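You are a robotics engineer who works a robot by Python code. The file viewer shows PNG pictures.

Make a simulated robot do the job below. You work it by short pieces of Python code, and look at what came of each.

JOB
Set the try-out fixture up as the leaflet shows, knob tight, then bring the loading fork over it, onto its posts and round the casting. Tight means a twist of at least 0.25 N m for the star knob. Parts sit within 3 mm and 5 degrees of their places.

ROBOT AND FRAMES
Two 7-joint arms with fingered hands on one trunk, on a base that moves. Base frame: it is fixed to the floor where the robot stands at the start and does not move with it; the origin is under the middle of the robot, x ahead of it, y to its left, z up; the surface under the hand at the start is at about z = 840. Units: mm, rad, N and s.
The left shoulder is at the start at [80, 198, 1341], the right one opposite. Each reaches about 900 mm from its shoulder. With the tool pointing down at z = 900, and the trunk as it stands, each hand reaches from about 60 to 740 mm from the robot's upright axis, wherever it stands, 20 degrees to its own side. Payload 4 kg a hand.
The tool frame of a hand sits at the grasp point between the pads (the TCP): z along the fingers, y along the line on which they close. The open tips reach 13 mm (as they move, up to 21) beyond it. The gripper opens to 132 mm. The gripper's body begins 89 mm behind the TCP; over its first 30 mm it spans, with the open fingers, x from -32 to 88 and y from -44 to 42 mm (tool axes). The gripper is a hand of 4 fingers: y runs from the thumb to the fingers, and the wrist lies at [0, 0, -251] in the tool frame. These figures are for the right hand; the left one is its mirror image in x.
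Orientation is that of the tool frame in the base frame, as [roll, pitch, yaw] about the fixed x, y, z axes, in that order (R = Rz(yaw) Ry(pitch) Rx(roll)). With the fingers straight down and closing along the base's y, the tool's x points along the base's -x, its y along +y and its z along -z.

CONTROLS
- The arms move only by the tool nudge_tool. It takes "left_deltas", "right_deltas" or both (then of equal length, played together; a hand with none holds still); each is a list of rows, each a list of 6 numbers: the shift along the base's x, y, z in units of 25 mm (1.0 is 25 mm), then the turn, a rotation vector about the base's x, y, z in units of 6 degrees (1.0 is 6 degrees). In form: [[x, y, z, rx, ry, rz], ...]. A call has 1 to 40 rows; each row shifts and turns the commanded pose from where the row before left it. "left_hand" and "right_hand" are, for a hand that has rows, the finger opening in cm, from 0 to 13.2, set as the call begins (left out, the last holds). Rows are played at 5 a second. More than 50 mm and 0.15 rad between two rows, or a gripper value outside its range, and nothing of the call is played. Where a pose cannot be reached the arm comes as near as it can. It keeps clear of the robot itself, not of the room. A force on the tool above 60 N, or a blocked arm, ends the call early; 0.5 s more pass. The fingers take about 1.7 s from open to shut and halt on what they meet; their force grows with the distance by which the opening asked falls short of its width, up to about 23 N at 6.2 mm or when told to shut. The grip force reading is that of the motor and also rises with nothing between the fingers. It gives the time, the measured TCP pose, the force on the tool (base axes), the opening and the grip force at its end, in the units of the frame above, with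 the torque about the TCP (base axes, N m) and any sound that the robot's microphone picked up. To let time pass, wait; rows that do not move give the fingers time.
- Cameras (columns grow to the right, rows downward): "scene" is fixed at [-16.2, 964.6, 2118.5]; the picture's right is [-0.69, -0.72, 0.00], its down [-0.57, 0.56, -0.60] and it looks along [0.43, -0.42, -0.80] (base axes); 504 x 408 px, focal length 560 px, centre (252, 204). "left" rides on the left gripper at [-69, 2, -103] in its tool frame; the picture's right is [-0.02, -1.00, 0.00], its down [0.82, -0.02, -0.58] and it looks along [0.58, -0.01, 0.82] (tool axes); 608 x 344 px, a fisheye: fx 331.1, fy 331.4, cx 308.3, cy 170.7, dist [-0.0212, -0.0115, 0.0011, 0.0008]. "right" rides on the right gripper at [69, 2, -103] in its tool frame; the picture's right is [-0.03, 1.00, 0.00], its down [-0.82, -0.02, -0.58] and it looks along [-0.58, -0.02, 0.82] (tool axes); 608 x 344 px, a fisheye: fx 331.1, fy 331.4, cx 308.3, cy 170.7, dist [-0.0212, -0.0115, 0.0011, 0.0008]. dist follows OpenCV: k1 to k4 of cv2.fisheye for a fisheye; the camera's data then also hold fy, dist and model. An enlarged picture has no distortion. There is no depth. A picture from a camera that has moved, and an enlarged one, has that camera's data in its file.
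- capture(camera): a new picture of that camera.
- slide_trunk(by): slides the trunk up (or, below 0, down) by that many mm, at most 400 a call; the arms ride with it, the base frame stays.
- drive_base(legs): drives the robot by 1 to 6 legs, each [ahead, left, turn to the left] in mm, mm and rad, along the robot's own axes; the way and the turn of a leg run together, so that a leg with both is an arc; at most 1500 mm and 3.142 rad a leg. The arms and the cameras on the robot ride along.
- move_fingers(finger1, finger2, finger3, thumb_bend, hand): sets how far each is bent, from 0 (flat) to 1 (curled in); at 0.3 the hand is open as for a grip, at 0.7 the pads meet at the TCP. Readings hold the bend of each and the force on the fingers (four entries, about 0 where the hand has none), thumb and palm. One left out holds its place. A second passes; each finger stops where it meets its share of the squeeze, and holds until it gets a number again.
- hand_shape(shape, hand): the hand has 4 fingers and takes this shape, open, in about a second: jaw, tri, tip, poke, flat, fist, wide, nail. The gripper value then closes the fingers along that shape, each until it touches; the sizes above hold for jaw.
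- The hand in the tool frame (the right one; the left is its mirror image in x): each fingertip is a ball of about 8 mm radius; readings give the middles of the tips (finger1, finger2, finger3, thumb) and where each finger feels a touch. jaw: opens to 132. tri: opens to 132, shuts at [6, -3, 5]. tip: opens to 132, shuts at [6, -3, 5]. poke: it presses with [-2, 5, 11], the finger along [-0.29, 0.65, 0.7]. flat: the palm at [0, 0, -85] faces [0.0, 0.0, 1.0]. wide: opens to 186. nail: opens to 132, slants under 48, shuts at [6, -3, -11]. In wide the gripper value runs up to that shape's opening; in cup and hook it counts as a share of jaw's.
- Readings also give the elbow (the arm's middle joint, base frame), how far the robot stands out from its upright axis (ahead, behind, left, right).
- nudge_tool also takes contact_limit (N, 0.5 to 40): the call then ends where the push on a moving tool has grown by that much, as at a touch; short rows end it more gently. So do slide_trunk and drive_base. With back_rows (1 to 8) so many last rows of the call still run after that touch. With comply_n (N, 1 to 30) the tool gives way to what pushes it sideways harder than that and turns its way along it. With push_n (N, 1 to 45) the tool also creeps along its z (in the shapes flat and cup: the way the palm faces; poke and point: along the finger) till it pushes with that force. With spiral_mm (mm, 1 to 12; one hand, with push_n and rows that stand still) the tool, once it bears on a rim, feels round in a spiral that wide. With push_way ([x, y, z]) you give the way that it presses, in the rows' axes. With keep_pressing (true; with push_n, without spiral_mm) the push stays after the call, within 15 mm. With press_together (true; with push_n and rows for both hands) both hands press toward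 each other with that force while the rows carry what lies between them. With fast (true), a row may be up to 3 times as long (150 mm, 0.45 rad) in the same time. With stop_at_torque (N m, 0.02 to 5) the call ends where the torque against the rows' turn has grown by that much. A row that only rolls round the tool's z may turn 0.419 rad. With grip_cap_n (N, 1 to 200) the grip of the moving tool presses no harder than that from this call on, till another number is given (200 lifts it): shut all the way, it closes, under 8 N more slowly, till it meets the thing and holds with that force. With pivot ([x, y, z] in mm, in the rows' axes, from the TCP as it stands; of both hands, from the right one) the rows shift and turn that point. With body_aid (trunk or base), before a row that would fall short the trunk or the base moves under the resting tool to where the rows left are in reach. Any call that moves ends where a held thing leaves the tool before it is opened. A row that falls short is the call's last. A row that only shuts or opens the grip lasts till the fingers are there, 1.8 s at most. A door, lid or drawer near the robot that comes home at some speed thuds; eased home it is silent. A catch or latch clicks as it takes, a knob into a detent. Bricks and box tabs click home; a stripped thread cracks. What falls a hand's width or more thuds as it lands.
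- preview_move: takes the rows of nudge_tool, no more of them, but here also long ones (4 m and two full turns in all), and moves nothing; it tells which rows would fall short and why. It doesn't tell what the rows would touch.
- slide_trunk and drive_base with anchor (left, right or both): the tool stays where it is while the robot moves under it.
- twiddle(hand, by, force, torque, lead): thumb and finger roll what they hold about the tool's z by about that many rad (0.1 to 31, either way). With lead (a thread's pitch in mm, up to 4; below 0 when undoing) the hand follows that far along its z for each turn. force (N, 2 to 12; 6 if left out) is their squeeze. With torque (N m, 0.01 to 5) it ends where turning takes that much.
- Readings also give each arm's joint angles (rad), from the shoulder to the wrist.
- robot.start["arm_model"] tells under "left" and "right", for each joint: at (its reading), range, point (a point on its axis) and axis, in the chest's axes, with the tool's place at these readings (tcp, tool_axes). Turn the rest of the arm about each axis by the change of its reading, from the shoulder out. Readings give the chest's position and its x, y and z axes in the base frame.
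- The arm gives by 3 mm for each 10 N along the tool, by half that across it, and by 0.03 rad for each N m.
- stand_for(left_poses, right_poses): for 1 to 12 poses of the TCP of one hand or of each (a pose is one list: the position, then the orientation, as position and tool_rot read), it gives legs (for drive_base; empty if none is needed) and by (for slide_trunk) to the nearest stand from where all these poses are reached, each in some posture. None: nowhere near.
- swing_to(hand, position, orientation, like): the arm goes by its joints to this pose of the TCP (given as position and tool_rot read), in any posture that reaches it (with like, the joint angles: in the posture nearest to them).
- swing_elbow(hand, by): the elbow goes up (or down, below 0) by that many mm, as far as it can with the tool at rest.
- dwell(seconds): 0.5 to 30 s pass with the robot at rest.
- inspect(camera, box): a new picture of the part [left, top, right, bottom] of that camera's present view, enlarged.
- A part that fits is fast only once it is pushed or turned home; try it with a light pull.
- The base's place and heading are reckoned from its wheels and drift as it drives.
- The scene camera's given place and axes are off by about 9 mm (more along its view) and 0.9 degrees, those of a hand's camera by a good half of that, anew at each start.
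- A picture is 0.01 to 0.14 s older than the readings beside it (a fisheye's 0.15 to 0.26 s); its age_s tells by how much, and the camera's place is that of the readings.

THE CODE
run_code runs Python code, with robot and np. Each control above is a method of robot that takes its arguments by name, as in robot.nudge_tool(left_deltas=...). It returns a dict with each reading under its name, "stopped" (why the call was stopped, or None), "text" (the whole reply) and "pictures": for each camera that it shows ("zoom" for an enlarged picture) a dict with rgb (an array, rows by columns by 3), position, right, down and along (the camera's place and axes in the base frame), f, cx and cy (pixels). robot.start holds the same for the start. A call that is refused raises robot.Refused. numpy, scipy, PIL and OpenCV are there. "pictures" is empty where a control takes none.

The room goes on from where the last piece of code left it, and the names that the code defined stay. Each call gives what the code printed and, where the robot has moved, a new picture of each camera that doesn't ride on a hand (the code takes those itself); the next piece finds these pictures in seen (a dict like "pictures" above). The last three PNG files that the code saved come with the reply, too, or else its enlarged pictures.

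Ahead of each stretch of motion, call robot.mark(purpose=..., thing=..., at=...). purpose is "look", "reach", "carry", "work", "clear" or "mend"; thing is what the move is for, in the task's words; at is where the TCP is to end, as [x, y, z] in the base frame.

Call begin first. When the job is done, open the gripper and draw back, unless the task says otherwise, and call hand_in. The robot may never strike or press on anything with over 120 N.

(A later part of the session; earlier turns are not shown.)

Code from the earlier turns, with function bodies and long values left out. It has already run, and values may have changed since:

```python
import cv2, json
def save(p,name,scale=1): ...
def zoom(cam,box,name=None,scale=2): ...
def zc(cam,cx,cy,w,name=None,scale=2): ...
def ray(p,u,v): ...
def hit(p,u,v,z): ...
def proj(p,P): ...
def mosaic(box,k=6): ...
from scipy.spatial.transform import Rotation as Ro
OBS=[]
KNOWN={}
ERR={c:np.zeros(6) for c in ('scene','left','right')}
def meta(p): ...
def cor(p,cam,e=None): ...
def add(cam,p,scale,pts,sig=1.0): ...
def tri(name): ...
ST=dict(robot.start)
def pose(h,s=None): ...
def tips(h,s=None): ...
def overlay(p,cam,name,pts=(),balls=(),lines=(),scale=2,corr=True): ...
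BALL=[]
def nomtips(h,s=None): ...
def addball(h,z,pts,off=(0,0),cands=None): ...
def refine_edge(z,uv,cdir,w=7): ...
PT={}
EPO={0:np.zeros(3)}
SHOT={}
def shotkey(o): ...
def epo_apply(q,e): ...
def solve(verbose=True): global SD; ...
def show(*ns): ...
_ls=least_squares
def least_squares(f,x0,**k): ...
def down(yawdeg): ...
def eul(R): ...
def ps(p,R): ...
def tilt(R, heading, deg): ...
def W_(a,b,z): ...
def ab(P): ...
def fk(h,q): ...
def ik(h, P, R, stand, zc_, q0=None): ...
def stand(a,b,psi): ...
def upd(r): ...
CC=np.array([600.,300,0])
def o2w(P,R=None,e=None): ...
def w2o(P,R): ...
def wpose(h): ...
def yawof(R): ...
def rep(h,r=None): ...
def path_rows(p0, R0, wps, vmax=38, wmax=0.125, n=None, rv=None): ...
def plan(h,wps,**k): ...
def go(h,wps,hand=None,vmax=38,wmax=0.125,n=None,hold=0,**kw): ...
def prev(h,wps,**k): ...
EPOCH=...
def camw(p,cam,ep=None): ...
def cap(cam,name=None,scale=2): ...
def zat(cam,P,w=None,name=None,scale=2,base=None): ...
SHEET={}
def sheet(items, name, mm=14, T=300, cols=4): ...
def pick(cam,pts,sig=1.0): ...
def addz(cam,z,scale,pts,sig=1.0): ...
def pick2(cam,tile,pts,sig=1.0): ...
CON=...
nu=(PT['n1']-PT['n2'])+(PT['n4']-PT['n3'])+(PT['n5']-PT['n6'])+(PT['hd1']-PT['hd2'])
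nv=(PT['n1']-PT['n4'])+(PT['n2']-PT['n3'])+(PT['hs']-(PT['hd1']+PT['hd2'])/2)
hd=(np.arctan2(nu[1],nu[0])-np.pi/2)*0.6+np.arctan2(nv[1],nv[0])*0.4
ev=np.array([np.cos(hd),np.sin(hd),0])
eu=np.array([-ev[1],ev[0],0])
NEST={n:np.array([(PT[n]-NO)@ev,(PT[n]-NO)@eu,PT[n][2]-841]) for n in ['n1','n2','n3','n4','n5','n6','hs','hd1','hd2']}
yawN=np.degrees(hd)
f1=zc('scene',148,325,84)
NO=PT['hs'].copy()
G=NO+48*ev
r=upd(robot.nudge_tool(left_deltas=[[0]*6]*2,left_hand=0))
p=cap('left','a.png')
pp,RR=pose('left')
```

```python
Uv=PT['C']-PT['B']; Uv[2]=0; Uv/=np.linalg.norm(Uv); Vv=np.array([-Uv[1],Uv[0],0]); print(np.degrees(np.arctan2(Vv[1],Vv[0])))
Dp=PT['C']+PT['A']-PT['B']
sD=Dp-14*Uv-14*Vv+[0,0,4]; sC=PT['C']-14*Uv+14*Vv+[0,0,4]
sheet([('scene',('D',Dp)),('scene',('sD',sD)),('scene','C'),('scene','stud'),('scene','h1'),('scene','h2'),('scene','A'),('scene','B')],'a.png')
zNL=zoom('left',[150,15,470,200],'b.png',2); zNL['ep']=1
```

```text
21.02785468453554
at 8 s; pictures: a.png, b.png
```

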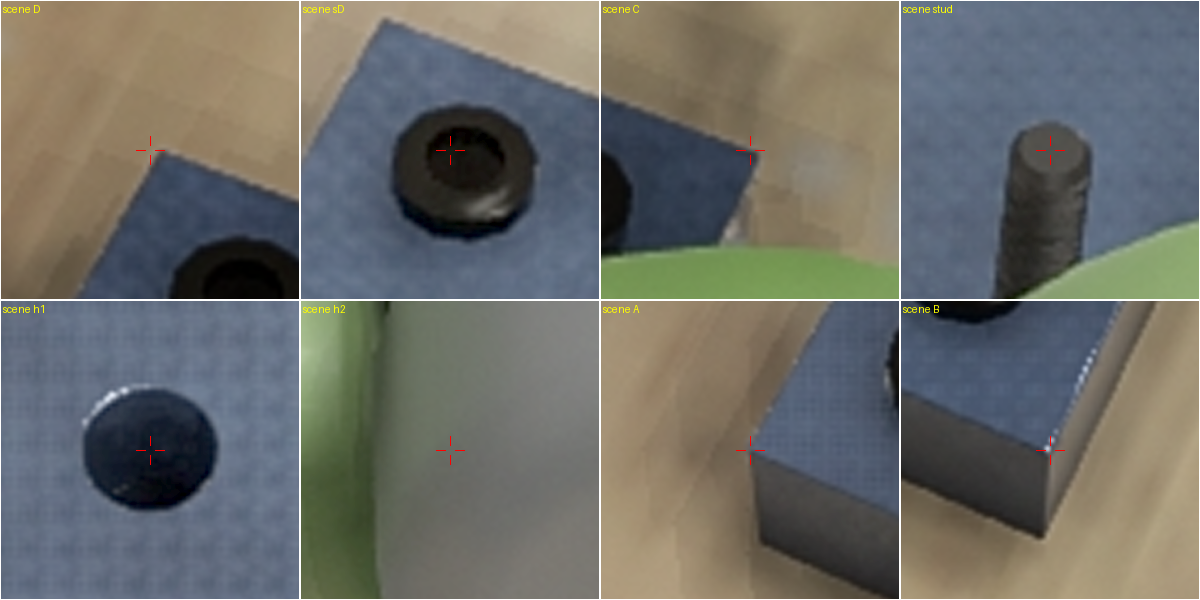

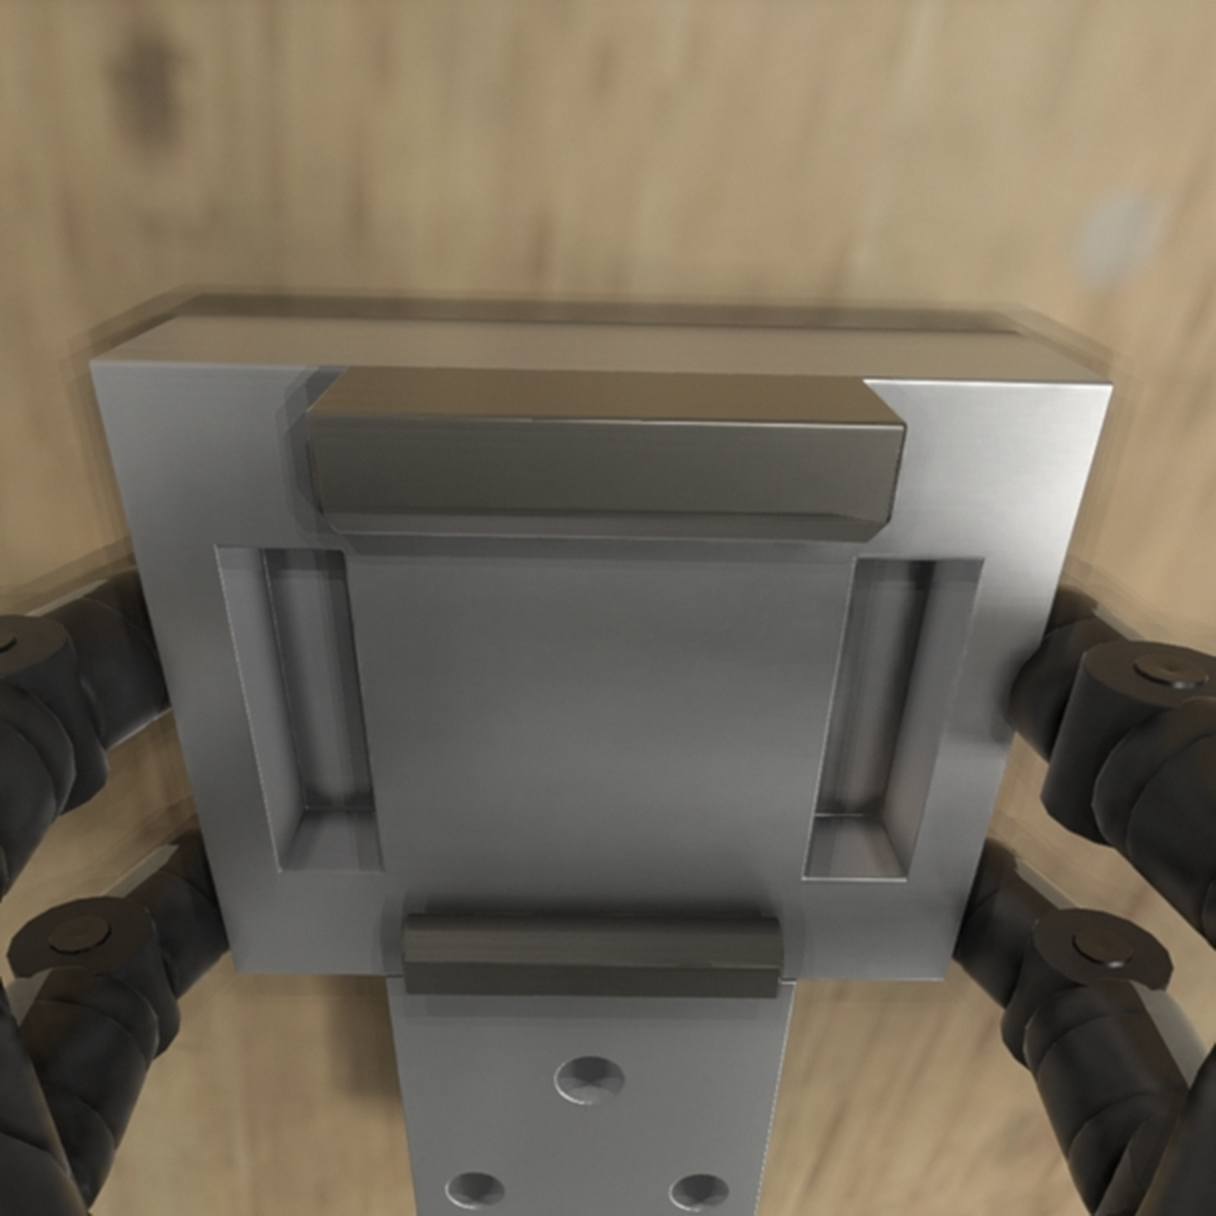

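```python
pick('scene',dict(D=(160,151),sD=(465,158),C=(759,156),stud=(1052,148)))
CON+=[('z','A','D'),('f','A','D',lambda P:(P['D']-P['C']-P['A']+P['B'])[:2]/0.3),('f','A','sD',lambda P:(P['sD'][2]-P['A'][2]-3)/1.0),
      ('f','B','C',lambda P:((P['C']-P['B'])@(P['A']-P['B']))/360/0.2)]
def pnp(items,R0,t0,prior=None):
    # items: (camera data in world, model point, pixel, sigma mm)
    def f(x):
        R=Ro.from_rotvec(x[3:]).as_matrix()@R0; t=t0+x[:3]; r=[]
        for q,m,uv,sg in items:
            P=R@np.asarray(m,float)+t; r+=list((proj(q,P)-uv)/q['f']*((P-q['position'])@q['along'])/sg)
        if prior is not None: r+=list(x/np.asarray(prior))
        return np.array(r)
    s=_ls(f,np.zeros(6),method='lm'); x=s.x
    return Ro.from_rotvec(x[3:]).as_matrix()@R0,t0+x[:3],s.fun[:2*len(items)].reshape(-1,2)*np.array([i[3] for i in items])[:,None]
NM=dict(n1=[96,48,28],n2=[96,-48,28],n3=[20,-48,28],n4=[20,48,28],n5=[-38,28,28],n6=[-38,-28,28],hs=[0,0,28],hd1=[-26,18,28],hd2=[-26,-18,28],n2b=[96,-48,0],n1b=[96,48,0],n6b=[-38,-28,0],n5b=[-38,28,0],n3b=[20,-48,0])
q=camw(zNL,'left')
uvs=dict(n1=(91,361),n2=(1112,383),n3=(947,980),n4=(237,973),hs=(589.5,1080),hd1=(475,1190),hd2=(700,1192),n1b=(182,314),n2b=(1019,332))
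Rn0=np.stack([ev,eu,[0,0,1]],1)
Rn,tn,res=pnp([(q,NM[n],np.array(uv)/2,0.2) for n,uv in uvs.items()],Rn0,NO)
print(tn.round(2),np.degrees(Ro.from_matrix(Rn@Rn0.T).as_rotvec()).round(2),res.round(2).tolist())
def inmodel(q,R,t): 
    m=dict(q); m['position']=R.T@(q['position']-t)
    for k_ in ('right','down','along'): m[k_]=R.T@q[k_]
    return m
qm=inmodel(q,Rn,tn)
for uv in [(216,546),(343,549),(279,871),(383,871),(856,558),(982,559),(803,879),(908,880),(353,366),(863,379)]: print(uv,hit(qm,uv[0]/2,uv[1]/2,28).round(1))
for z_ in (12,14,16): print(z_,hit(qm,305/2,808/2,z_).round(1),hit(qm,882/2,815/2,z_).round(1))
for z_ in (40,42,44): print('tall',z_,hit(qm,309/2,411/2,z_).round(1),hit(qm,906/2,424/2,z_).round(1),hit(qm,890/2,520/2,z_).round(1))
for z_ in (32,34,36): print('low',z_,hit(qm,405/2,992/2,z_).round(1),hit(qm,780/2,997/2,z_).round(1),hit(qm,780/2,965/2,z_).round(1),hit(qm,778/2,917/2,28).round(1))
sol=solve(); show('stud','d1','d2','D','sD')
Uv=PT['C']-PT['B']+PT['D']-PT['A']; Uv[2]=0; Uv/=np.linalg.norm(Uv); Vv=np.array([-Uv[1],Uv[0],0]); yawV=np.degrees(np.arctan2(Vv[1],Vv[0])); print(yawV)
for n in ['stud','d1','d2','h1','h2','A','C']: print(n,round((PT[n]-PT['B'])@Uv,1),round((PT[n]-PT['B'])@Vv,1))
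pw,Rw=wpose('left'); tin=Rw.T@(tn-pw); Rin=Rw.T@Rn; print('nest in hand',tin.round(1))
```

```text
[563.22 783.03 839.03] [-0.12  0.17  0.02] [[-0.21, -0.02], [0.28, -0.1], [-0.34, 0.24], [-0.01, 0.13], [0.14, -0.06], [0.19, 0.0], [-0.08, -0.04], [0.32, -0.07], [-0.3, -0.09]]
(216, 546) [78.7 39.6 28. ]
(343, 549) [78.6 26.6 28. ]
(279, 871) [37.4 39.6 28. ]
(383, 871) [37.6 26.6 28. ]
(856, 558) [ 78.7 -26.3  28. ]
(982, 559) [ 78.8 -39.4  28. ]
(803, 879) [ 37.2 -26.3  28. ]
(908, 880) [ 37.2 -39.7  28. ]
(353, 366) [96.  23.6 28. ]
(863, 379) [ 95.8 -24.2  28. ]
12 [36.4 40.1 12. ] [ 36.6 -40.1  12. ]
14 [37.7 39.5 14. ] [ 37.9 -39.4  14. ]
16 [39.  38.8 16. ] [ 39.2 -38.8  16. ]
tall 40 [94.7 25.2 40. ] [ 94.6 -25.5  40. ] [ 86.4 -25.6  40. ]
tall 42 [95.1 24.7 42. ] [ 95.  -24.9  42. ] [ 87. -25.  42.]
tall 44 [95.6 24.2 44. ] [ 95.5 -24.3  44. ] [ 87.7 -24.5  44. ]
low 32 [20.8 24.7 32. ] [ 20.6 -24.8  32. ] [ 26.2 -24.1  32. ] [ 31.  -23.9  28. ]
low 34 [22.6 24.3 34. ] [ 22.5 -24.3  34. ] [ 28.  -23.6  34. ] [ 31.  -23.9  28. ]
low 36 [24.5 23.8 36. ] [ 24.3 -23.8  36. ] [ 29.7 -23.1  36. ] [ 31.  -23.9  28. ]
cost 71.7 ball r 8.23 epochs {1: array([ 1.9956, -1.5544, -0.006 ])}
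scene [ 0.9 -0.4 21.9] [ 0.33 -0.27  0.  ] sd [2.8 2.3 1.7] [0.09 0.11 0.06]
left [ 1.4  3.3 -5.3] [-0.24  0.12  0.37] sd [0.3 0.4 0.3] [0.11 0.09 0.06]
right [ 1.1 -3.7  8.5] [-0.15  0.82  0.26] sd [0.5 0.3 0.4] [0.12 0.15 0.07]
big: [('scene', 'r2', [-0.1, -0.7]), ('scene', 'tl2', [-1.3, 0.2])]
stud [506.5 286.6 901.6] sd [0.3 0.5 0.7]
d1 [475.7 294.4 879.7] sd [0.3 0.4 0.6]
d2 [488.6 260.6 879.7] sd [0.4 0.5 0.6]
D [642.9 260.  859.9] sd [0.5 0.5 0.6]
sD [624.3 267.7 862.9] sd [0.7 0.8 1.1]
20.92496651741188
stud 285.6 51.6
d1 267.3 25.6
d2 303.5 25.6
h1 44.6 109.8
h2 134.7 109.8
A -0.1 169.5
C 359.2 0.0
nest in hand [48.  -1.1 26.3]
at 8 s; pictures: none, as the robot has not moved
```

```python
import inspect as _i
SHOTSIG=(0.8,0.002)
def solve(verbose=True):
    names=sorted({o['n'] for o in OBS}-set(KNOWN)); cams=list(ERR)
    shots=sorted({shotkey(o) for o in OBS if o['cam']!='scene'})
    eps=sorted({o.get('ep',0) for o in OBS if o['cam']!='scene'}-{0})
    for n in names:
        if n not in PT:
            os_=[o for o in OBS if o['n']==n]
            PT[n]=hit(cor(os_[0]['p'],os_[0]['cam']),*os_[0]['uv'],870)
    x0=np.concatenate([ERR[c] for c in cams]+[[8.0]]+[PT[n] for n in names]+[SHOT.get(s,np.zeros(6)) for s in shots]+[EPO.get(e,np.zeros(3)) for e in eps])
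    ip=19; ish=ip+3*len(names); ie=ish+6*len(shots)
    groups={}
    for o in OBS: groups.setdefault(shotkey(o),[]).append(o)
    G_=[]
    for k_,g in groups.items():
        p=g[0]['p']; A=np.stack([p['right'],p['down'],p['along']],1).astype(float); U,_,Vt=np.linalg.svd(A)
        xy=np.array([[(a['uv'][0]-a['p']['cx'])/a['p']['f'],(a['uv'][1]-a['p']['cy'])/a['p']['f']] for a in g])
        G_.append((k_,g[0]['cam'],g[0].get('ep',0),np.array(p['position'],float),U@Vt,[a['n'] for a in g],xy,np.array([a['sig'] for a in g])))
    order=[o for g in groups.values() for o in g]
    B_=[]
    for c in ('left','right'):
        g=[b for b in BALL if b['cam']==c]; p=g[0]['p']; A=np.stack([p['right'],p['down'],p['along']],1).astype(float); U,_,Vt=np.linalg.svd(A); A=U@Vt
        d=np.array([[(b['uv'][0]-b['p']['cx'])/b['p']['f'],(b['uv'][1]-b['p']['cy'])/b['p']['f'],1] for b in g]); d/=np.linalg.norm(d,axis=1)[:,None]
        B_.append((c,d,np.array([b['cc'] for b in g])))
    def un(x):
        E={c:x[6*i:6*i+6] for i,c in enumerate(cams)}; P=dict(KNOWN); P.update({n:x[ip+3*i:ip+3*i+3] for i,n in enumerate(names)})
        Sx={s:x[ish+6*i:ish+6*i+6] for i,s in enumerate(shots)}; Ep={e:x[ie+3*i:ie+3*i+3] for i,e in enumerate(eps)}; Ep[0]=np.zeros(3)
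        return E,P,Sx,Ep
    def res(x):
        E,P,Sx,Ep=un(x); r=[]
        for k_,cam,ep,pos,A,ns,xy,sg in G_:
            e=E[cam]+(Sx[k_] if cam!='scene' else 0); Bm=A@cv2.Rodrigues(e[3:].copy())[0]; o=pos+A@e[:3]
            if cam!='scene' and ep:
                t=Ep[ep]; c_,s_=np.cos(t[2]),np.sin(t[2]); Rz=np.array([[c_,-s_,0],[s_,c_,0],[0,0,1]]); o=Rz@(o-CC)+CC+np.array([t[0],t[1],0]); Bm=Rz@Bm
            X=(np.array([P[n] for n in ns])-o)@Bm
            r.append(((X[:,:2]-xy*X[:,2:])/(0.3*sg)[:,None]).ravel())
        for c,d,cc in B_:
            X=(cc-E[c][:3])@cv2.Rodrigues(E[c][3:].copy())[0]; r.append((np.linalg.norm(np.cross(X,d),axis=1)-x[18])/0.4)
        for c in CON:
            if any(isinstance(a,str) and a not in P for a in c[1:3]): continue
            if c[0]=='z': r.append([(P[c[1]][2]-P[c[2]][2])/(c[3] if len(c)>3 else 0.15)])
            elif c[0]=='v': r.append((P[c[1]][:2]-P[c[2]][:2])/0.15)
            elif c[0]=='zv': r.append([(P[c[1]][2]-c[2])/c[3]])
            elif c[0]=='f': r.append(np.atleast_1d(c[3](P)))
        for c in cams:
            s=(9,0.9) if c=='scene' else (4,0.5)
            r.append(E[c][:3]/s[0]); r.append(E[c][3:]/np.radians(s[1]))
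        for s in shots: r.append(Sx[s][:3]/SHOTSIG[0]); r.append(Sx[s][3:]/SHOTSIG[1])
        for e in eps: r.append(Ep[e]/np.array([15,15,0.03]))
        r.append([(x[18]-8)/0.3])
        return np.concatenate(r)
    sol=least_squares(res,x0)
    E,P,Sx,Ep=un(sol.x); ERR.update({c:E[c].copy() for c in cams}); PT.update({n:P[n].copy() for n in names}); SHOT.update(Sx); EPO.update(Ep)
    C=np.linalg.pinv(sol.jac.T@sol.jac); sd=np.sqrt(np.diag(C))
    global SD; SD={n:sd[ip+3*i:ip+3*i+3] for i,n in enumerate(names)}
    if verbose:
        print('cost',round(sol.cost,1),'ball r',sol.x[18].round(2),'epochs',{e:EPO[e].round(4) for e in eps})
        for i,c in enumerate(cams): print(c,E[c][:3].round(1),np.degrees(E[c][3:]).round(2),'sd',sd[6*i:6*i+3].round(1),np.degrees(sd[6*i+3:6*i+6]).round(2))
        rr=sol.fun[:2*len(order)].reshape(-1,2)
        print('big:',[(o['cam'],o['n'],(r_*0.3*o['sig']).round(1).tolist()) for o,r_ in zip(order,rr) if np.linalg.norm(r_)>2])
    return sol
# fingertip centres in the nominal camera frame, free of reading noise
CAMT={'left':np.array([-69,2.4,-103.]),'right':np.array([69,2.4,-103.])}
CAMR={}
for h in ('left','right'):
    p_=[b for b in BALL if b['cam']==h][0]['p']; A=np.stack([p_['right'],p_['down'],p_['along']],1).astype(float); U,_,Vt=np.linalg.svd(A); A=U@Vt
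    p0,R0=pose(h,robot.start); CAMR[h]=R0.T@A
    for b in BALL:
        if b['cam']==h: b['cc']=CAMR[h].T@(R0.T@(b['c']-p0)-CAMT[h])
print(CAMR['left'].T.round(4),CAMR['right'].T.round(4))
sol=solve(); show('stud','d1','d2','A','Ab')
H=PT['stud']+48*Vv-1.1*Uv; H[2]=938
pw,Rw=wpose('left')
wps=[(pw+[0,0,30],down(yawN)),(pw+[-2,-50,72],down(yawN+8)),(H+[3,60,8],down(yawV-9)),(H,down(yawV))]
rr=prev('left',wps,vmax=34)
if 'every row' in rr['text']:
    robot.mark(purpose='carry',thing='fixture nest block',at=[float(H[0]),float(H[1]),884])
    r=go('left',wps,vmax=34,hold=2); print(ST['left_finger forces'])
    p=cap('left','a.png')
```

```text
[[-0.0253 -0.9997  0.0029]
 [ 0.8165 -0.0223 -0.5769]
 [ 0.5768 -0.0122  0.8168]] [[-2.540e-02  9.997e-01 -8.000e-04]
 [-8.156e-01 -2.110e-02 -5.783e-01]
 [-5.781e-01 -1.400e-02  8.158e-01]]
cost 58.4 ball r 8.25 epochs {1: array([ 3.1205e+00, -1.9566e+00, -2.8000e-03])}
scene [-0.6  1.9 23.3] [ 0.43 -0.21  0.03] sd [3.  2.5 2. ] [0.1  0.12 0.07]
left [ 1.2  2.5 -5. ] [-0.25  0.03  0.46] sd [0.3 0.4 0.4] [0.13 0.11 0.07]
right [ 0.9 -4.6  6.8] [-0.08  0.65  0.32] sd [0.5 0.4 0.4] [0.14 0.17 0.08]
big: [('scene', 'r2', [-0.1, -0.7])]
stud [506.8 286.3 901.6] sd [0.4 0.6 0.8]
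d1 [475.9 294.2 879.7] sd [0.4 0.5 0.8]
d2 [488.9 260.3 879.6] sd [0.5 0.6 0.8]
A [515.1 595.2 859.8] sd [0.5 0.6 0.7]
Ab [515.3 595.3 841.2] sd [0.5 0.6 0.7]
17 rows: every row is in reach
left fingertips at the last pose, as now bent (base frame): [[545.0, 363.0, 931.0], [512.0, 350.0, 931.0], [549.0, 252.0, 930.0], [583.0, 265.0, 931.0]]
left t 12.0 stopped None pos [550.5 308.2 936.9] yaw 20.84 z-axis [-0.22  0.26] F [-0.2, 0.1, -8.3] T [0.0, -0.05, 0.01] w 90.5 gf 22.7 q [-0.03 -0.63  1.58  0.94  0.92 -2.42  2.88] trunk 1334.4
   > left joints allow a turn about the tool's z of: [6.109, -0.175]
[19.0, 18.8, 18.5, 0.0, 19.4, 0.0]
at 12 s; pictures: scene, a.png
```

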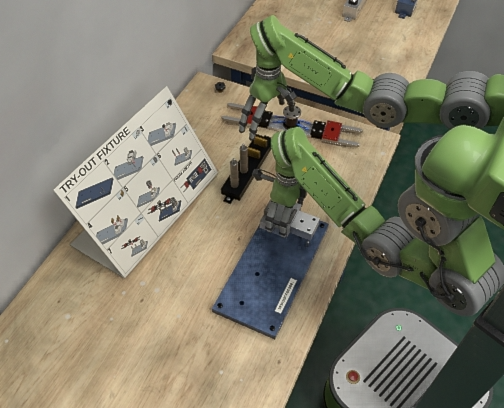

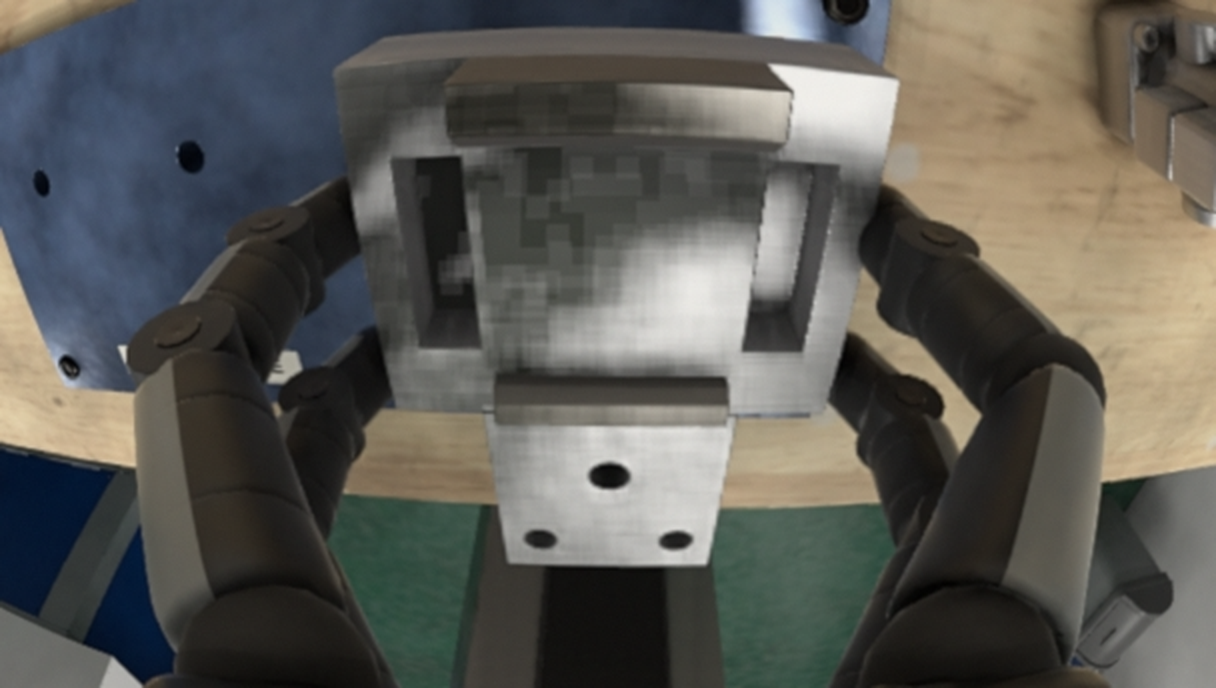

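```python
pw,Rw=wpose('left'); Rn1=Rw@Rin; tn1=pw+Rw@np.array([48,-1.1,24.5])
it=[('left',n) for n in ['h1','h2','B','D']]+[('left',('H'+n,Rn1@np.array(NM[n],float)+tn1)) for n in ['n1','n2','n3','n4','n5','n6','hs','hd1','hd2']]+[('scene',('H'+n,Rn1@np.array(NM[n],float)+tn1)) for n in ['n5','n6','n5b','hs','hd1','hd2']]+[('scene','h2')]
sheet(it,'a.png',mm=10)
z=zc('scene',297,225,84,'b.png',2)
```

```text
at 12 s; pictures: a.png, b.png
```

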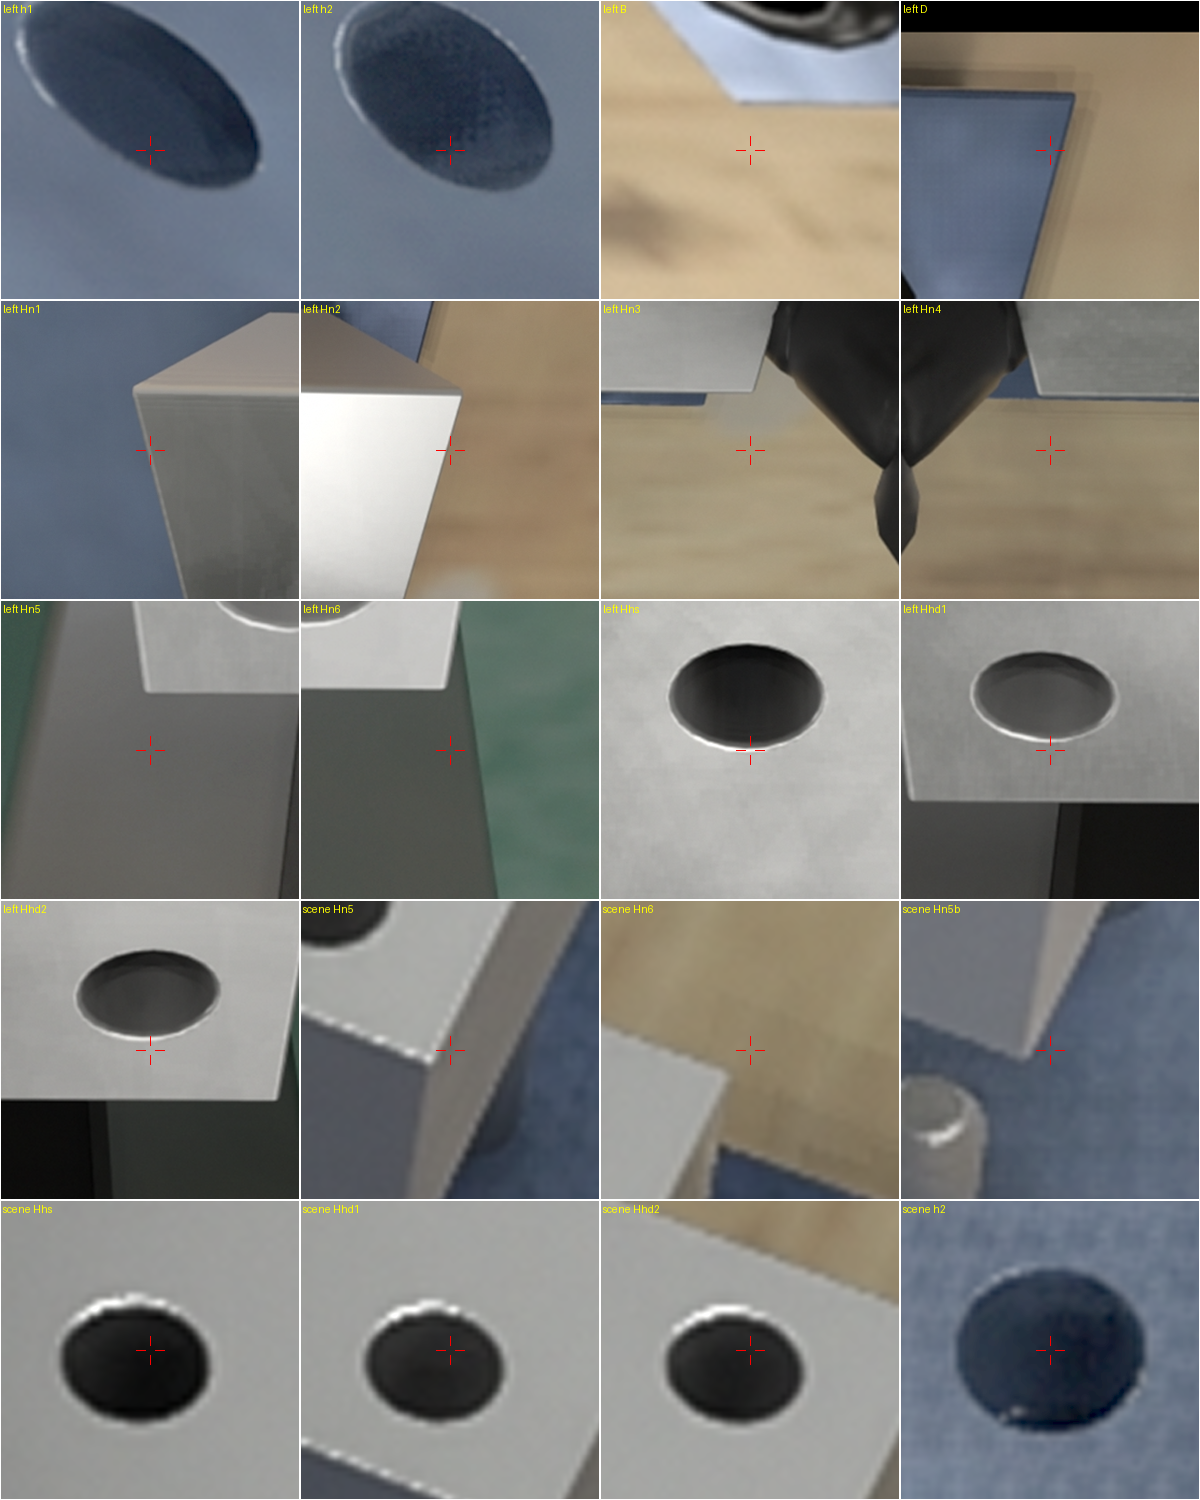

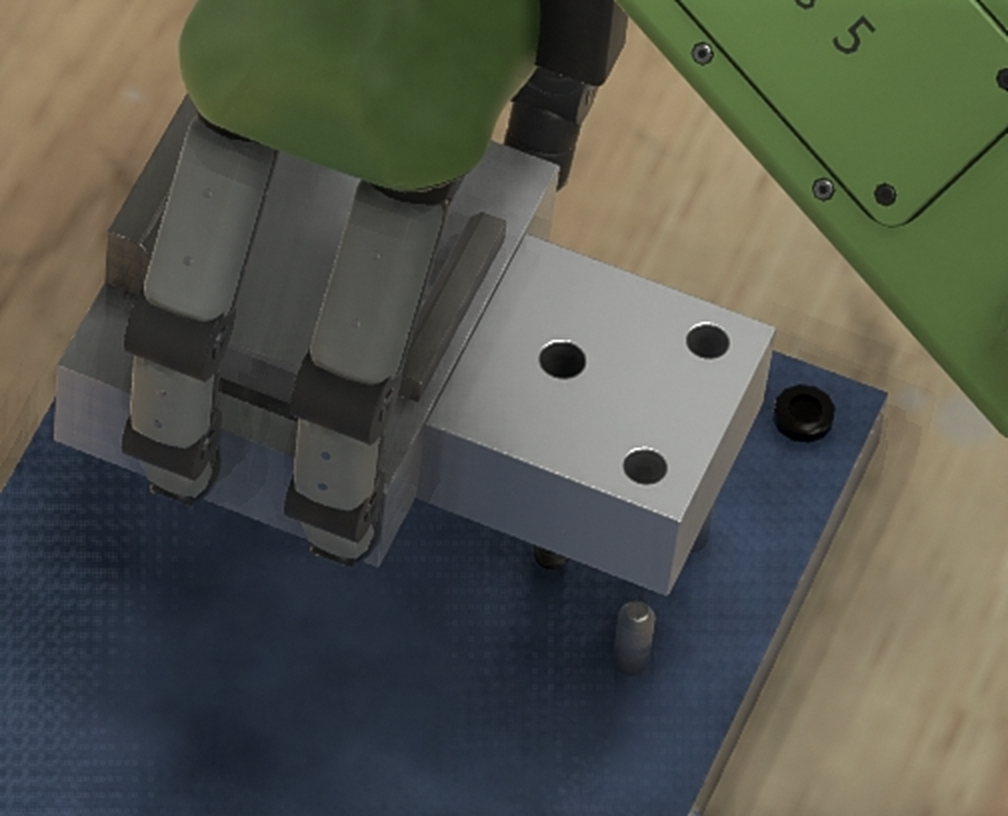

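```python
pick('left',dict(h1=(140,87),h2=(445,90),B=(738,101),D=(1073,96)))
pick2('left','Hn3',dict(C=(704,405)))
pick('scene',dict(h2=(1051,1349)))
sol=solve()
k_=[s_ for s_ in SHOT if abs(s_[1]-p['position'][0])<0.06][0]; print('shot',SHOT[k_][:3].round(2),np.degrees(SHOT[k_][3:]).round(2))
pp,RR=pose('left'); print('cam in tool',RR.T@(p['position']-pp),np.degrees(Ro.from_matrix(np.stack([p['right'],p['down'],p['along']],1)@(RR@CAMR['left']).T).as_rotvec()))
def sp(cam,tile,xy):
    z,u,v,s,cx,cy=SHEET[cam,tile]; return camw(z,cam),np.array([u+(xy[0]-cx)/s,v+(xy[1]-cy)/s])
def items(cam,model,pts,sg,pre='H'):
    out=[]
    for n,xy in pts.items():
        q,uv=sp(cam,pre+n,xy); out.append((q,model[n],uv,sg))
    return out
iL=items('left',NM,dict(n1=(133,389),n2=(462,395),n3=(753,392),n4=(1037,395),n5=(146,692),n6=(446,689),hs=(746.5,697),hd1=(1044.5,697),hd2=(148,995)),0.2)
iS=items('scene',NM,dict(n5=(430,1062),n6=(728,1074),n5b=(1027,1061),hs=(135,1360),hd1=(435,1363),hd2=(735,1365)),0.25)
Rt=np.stack([Vv,-Uv,[0,0,1]],1)
for nm,its in (('left',iL),('both',iL+iS)):
    Rn2,tn2,res=pnp(its,Rn1,tn1)
    print(nm,'bottom of stud hole - stud',Rt.T@(tn2-PT['stud']),'rot',np.degrees(Rt.T@Ro.from_matrix(Rn2@Rt.T).as_rotvec()).round(2),np.abs(res).max().round(2))
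    print('  dowel holes',(Rt.T@(tn2+Rn2@[-26,18,0]-PT['d1'])).round(2),(Rt.T@(tn2+Rn2@[-26,-18,0]-PT['d2'])).round(2))
print(res.round(2).tolist()); print(wpose('left')[0])
```

```text
cost 65.8 ball r 8.21 epochs {1: array([ 2.1583, -2.2588, -0.0032])}
scene [-1.   2.5 23.9] [ 0.46 -0.19  0.02] sd [2.8 2.4 1.9] [0.1  0.12 0.06]
left [ 1.1  2.7 -5. ] [-0.21  0.06  0.41] sd [0.3 0.4 0.4] [0.11 0.09 0.07]
right [ 0.8 -4.5  6.8] [-0.09  0.68  0.33] sd [0.5 0.4 0.4] [0.14 0.17 0.08]
big: [('scene', 'r2', [-0.1, -0.7])]
shot [-0.43  1.76  0.84] [-0.06 -0.02 -0.12]
cam in tool [ -70.98477617    1.31135439 -103.83646711] [-0.1014984   0.06235661 -0.04703082]
left bottom of stud hole - stud [ 1.52488817  4.92758117 10.01465749] rot [ 0.6  -0.56 -0.05] 0.25
  dowel holes [ 1.53  4.65 31.9 ] [ 1.5   4.88 31.52]
both bottom of stud hole - stud [ 1.71675018  4.97421738 10.16870857] rot [ 0.73 -0.58 -0.09] 0.41
  dowel holes [ 1.73  4.72 32.08] [ 1.68  4.94 31.63]
[[-0.04, -0.16], [0.18, -0.37], [-0.01, 0.18], [0.12, 0.26], [-0.21, 0.13], [0.04, 0.06], [0.03, -0.08], [-0.03, -0.16], [-0.07, -0.19], [0.28, 0.13], [0.41, -0.33], [0.04, 0.27], [-0.0, 0.12], [-0.04, 0.03], [-0.04, 0.11]]
[549.59010174 307.90704101 936.9       ]
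at 12 s; pictures: none, as the robot has not moved
```

```python
def rel(h,dp,dR=None,about=None,n=2,hand=None,hold=0,**kw):
    # relative move in world axes; dR turns about the world point 'about'
    pw,Rw=wpose(h); dp=np.array(dp,float)
    if dR is None: dR=np.eye(3)
    if about is not None: dp=dp+(dR-np.eye(3))@(pw-about)
    Rz=Ro.from_euler('z',-EPO[EPOCH][2]).as_matrix()
    row=np.r_[Rz@dp/25,np.degrees(Rz@Ro.from_matrix(dR).as_rotvec())/6]/n
    a={h+'_deltas':[row.tolist()]*n+[[0]*6]*hold}; a.update(kw)
    if hand is not None: a[h+'_hand']=hand
    r=upd(robot.nudge_tool(**a)); rep(h,r); return r
tgt=np.array([PT['stud'][0],PT['stud'][1],tn2[2]-7])
r=rel('left',tgt-tn2,Rt@Rn2.T,about=tn2,n=3,hold=2)
Rn1,tn1=Rt.copy(),tgt.copy()
it=[('scene',('H'+n,Rn1@np.array(NM[n],float)+tn1)) for n in ['n5','n6','n5b','hs','hd1','hd2','n1','n1b']]+[('left',n) for n in ['h1','h2','B','D']]+[('left',('H'+n,Rn1@np.array(NM[n],float)+tn1)) for n in ['n1','n2','n5','n6']]
sheet(it,'a.png',mm=10)
```

```text
left t 13.3 stopped None pos [550.6 300.8 930.2] yaw 20.82 z-axis [-0.28 -0.39] F [-0.5, -0.9, -8.1] T [0.02, -0.05, 0.01] w 90.5 gf 23.0 q [-0.04 -0.62  1.54  0.96  0.94 -2.43  2.9 ] trunk 1329.3
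   > left joints allow a turn about the tool's z of: [6.283, -0.175]
at 13 s; pictures: scene, a.png
```

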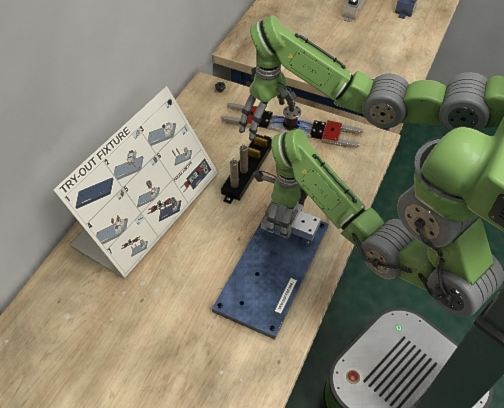

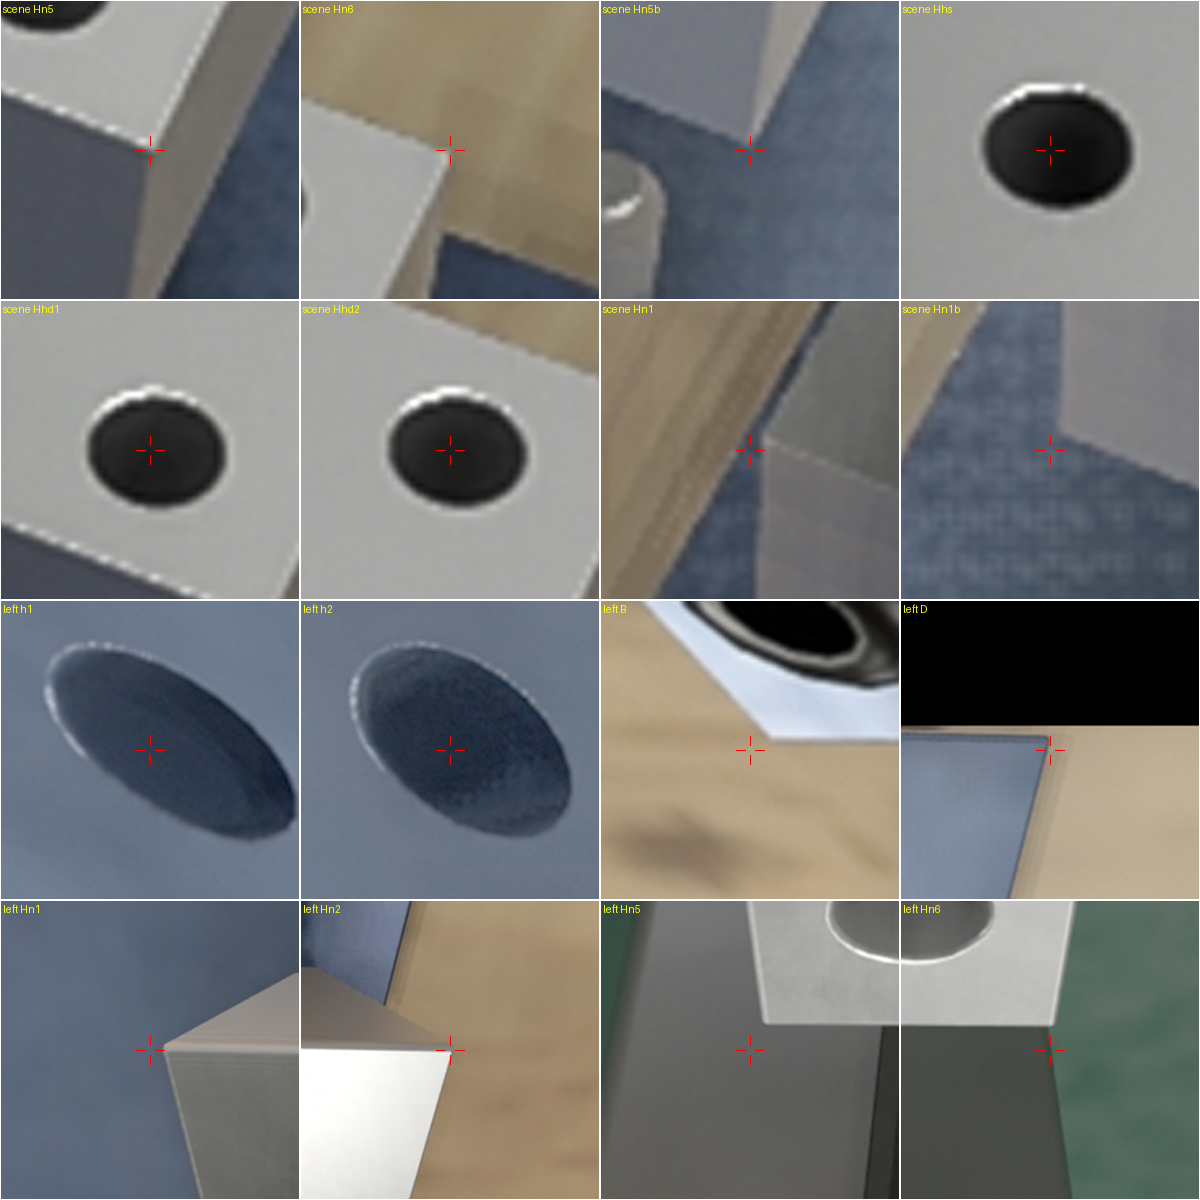

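```python
r=rel('left',[0.15,0.1,-49],n=12,contact_limit=11)
Rn1,tn1=Rt.copy(),np.array([PT['stud'][0],PT['stud'][1],PT['A'][2]])
z=zc('scene',297,228,84); overlay(z,'scene','a.png',pts=[Rn1@np.array(NM[n],float)+tn1 for n in NM]+[PT['stud']],scale=2.5)
```

```text
left t 16.1 stopped None pos [550.4 300.2 885.1] yaw 20.59 z-axis [-0.2  -0.29] F [-0.4, 2.7, 0.6] T [0.05, 0.16, -0.13] w 90.5 gf 23.2 q [-0.04 -0.57  1.4   0.98  0.83 -2.28  2.79] trunk 1329.5
   > left joints allow a turn about the tool's z of: [6.283, -0.349]
at 16 s; pictures: scene, a.png
```

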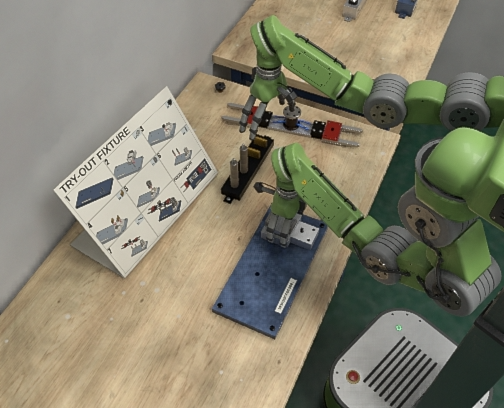

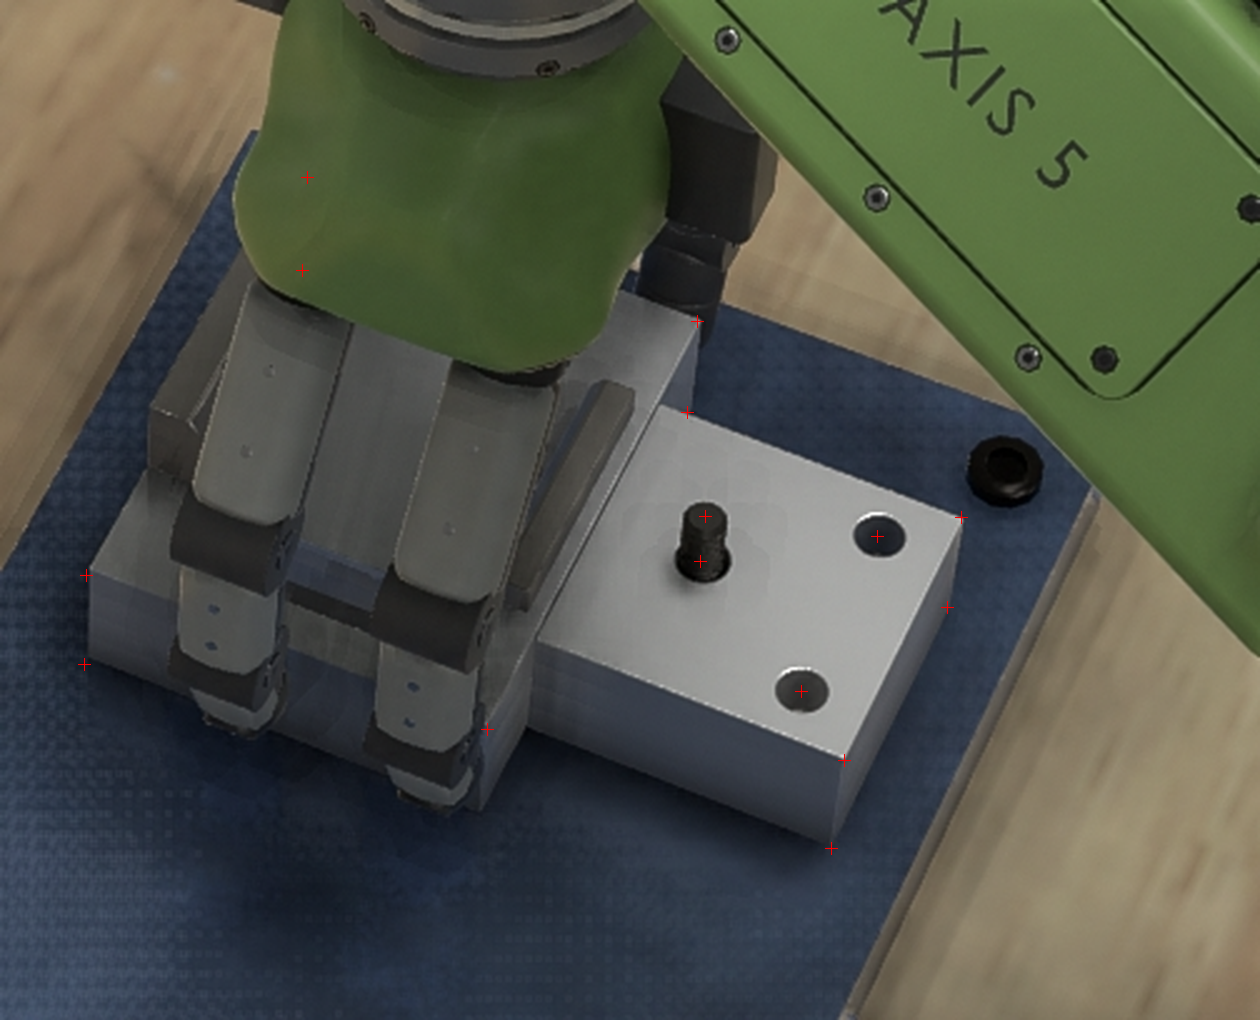

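```python
pw,Rw=wpose('left')
robot.mark(purpose='clear',thing='fixture nest block',at=[500,430,1040])
rows=[[0]*6]*2+plan('left',[(pw+[0,0,50],Rw),(np.array([500,430,1040.]),down(0))])
rr=robot.preview_move(left_deltas=rows); print(rr['text'])
r=upd(robot.nudge_tool(left_deltas=rows,left_hand=11.5)); rep('left',r)
Rn1,tn1=Rt.copy(),np.array([PT['stud'][0],PT['stud'][1],PT['A'][2]])
p=cap('left','a.png')
it=[('left',n) for n in ['h1','h2','B','C','stud']]+[('left',('H'+n,Rn1@np.array(NM[n],float)+tn1)) for n in ['n1','n2','n3','n4','n5','n6','hd1','hd2']]
sheet(it,'b.png',mm=10)
```

```text
left hand would fall short: row 8, 9, 10, 11 (row 8: joint 3, 6, 7 at its end (1 is at the shoulder); short by 36.0 mm and 0.07 rad; the last pose is in reach with the trunk moved by 50.0 mm; with body_aid the robot looks for a place from which the rows are in reach)
left fingertips at the last pose, as now bent (base frame): [[515.0, 485.0, 1028.0], [479.0, 485.0, 1028.0], [480.0, 380.0, 1029.0], [516.0, 380.0, 1030.0]]
left t 20.7 stopped None pos [535.2 343.3 994.1] yaw 14.18 z-axis [-0.12 -0.48] F [-0.6, -0.3, -0.2] T [-0.01, 0.03, 0.01] w 114.8 gf 0.1 q [ 0.09 -0.66  1.68  1.03  1.26 -2.82  2.98] trunk 1328.8
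   > left hand out of reach, approached as far as the arm can: row 8 (row 8: joint 3, 6, 7 at its end (1 is at the shoulder); short by 36.0 mm and 0.07 rad)
   > left joints allow a turn about the tool's z of: [5.934, 0.0]
at 21 s; pictures: scene, a.png, b.png
```

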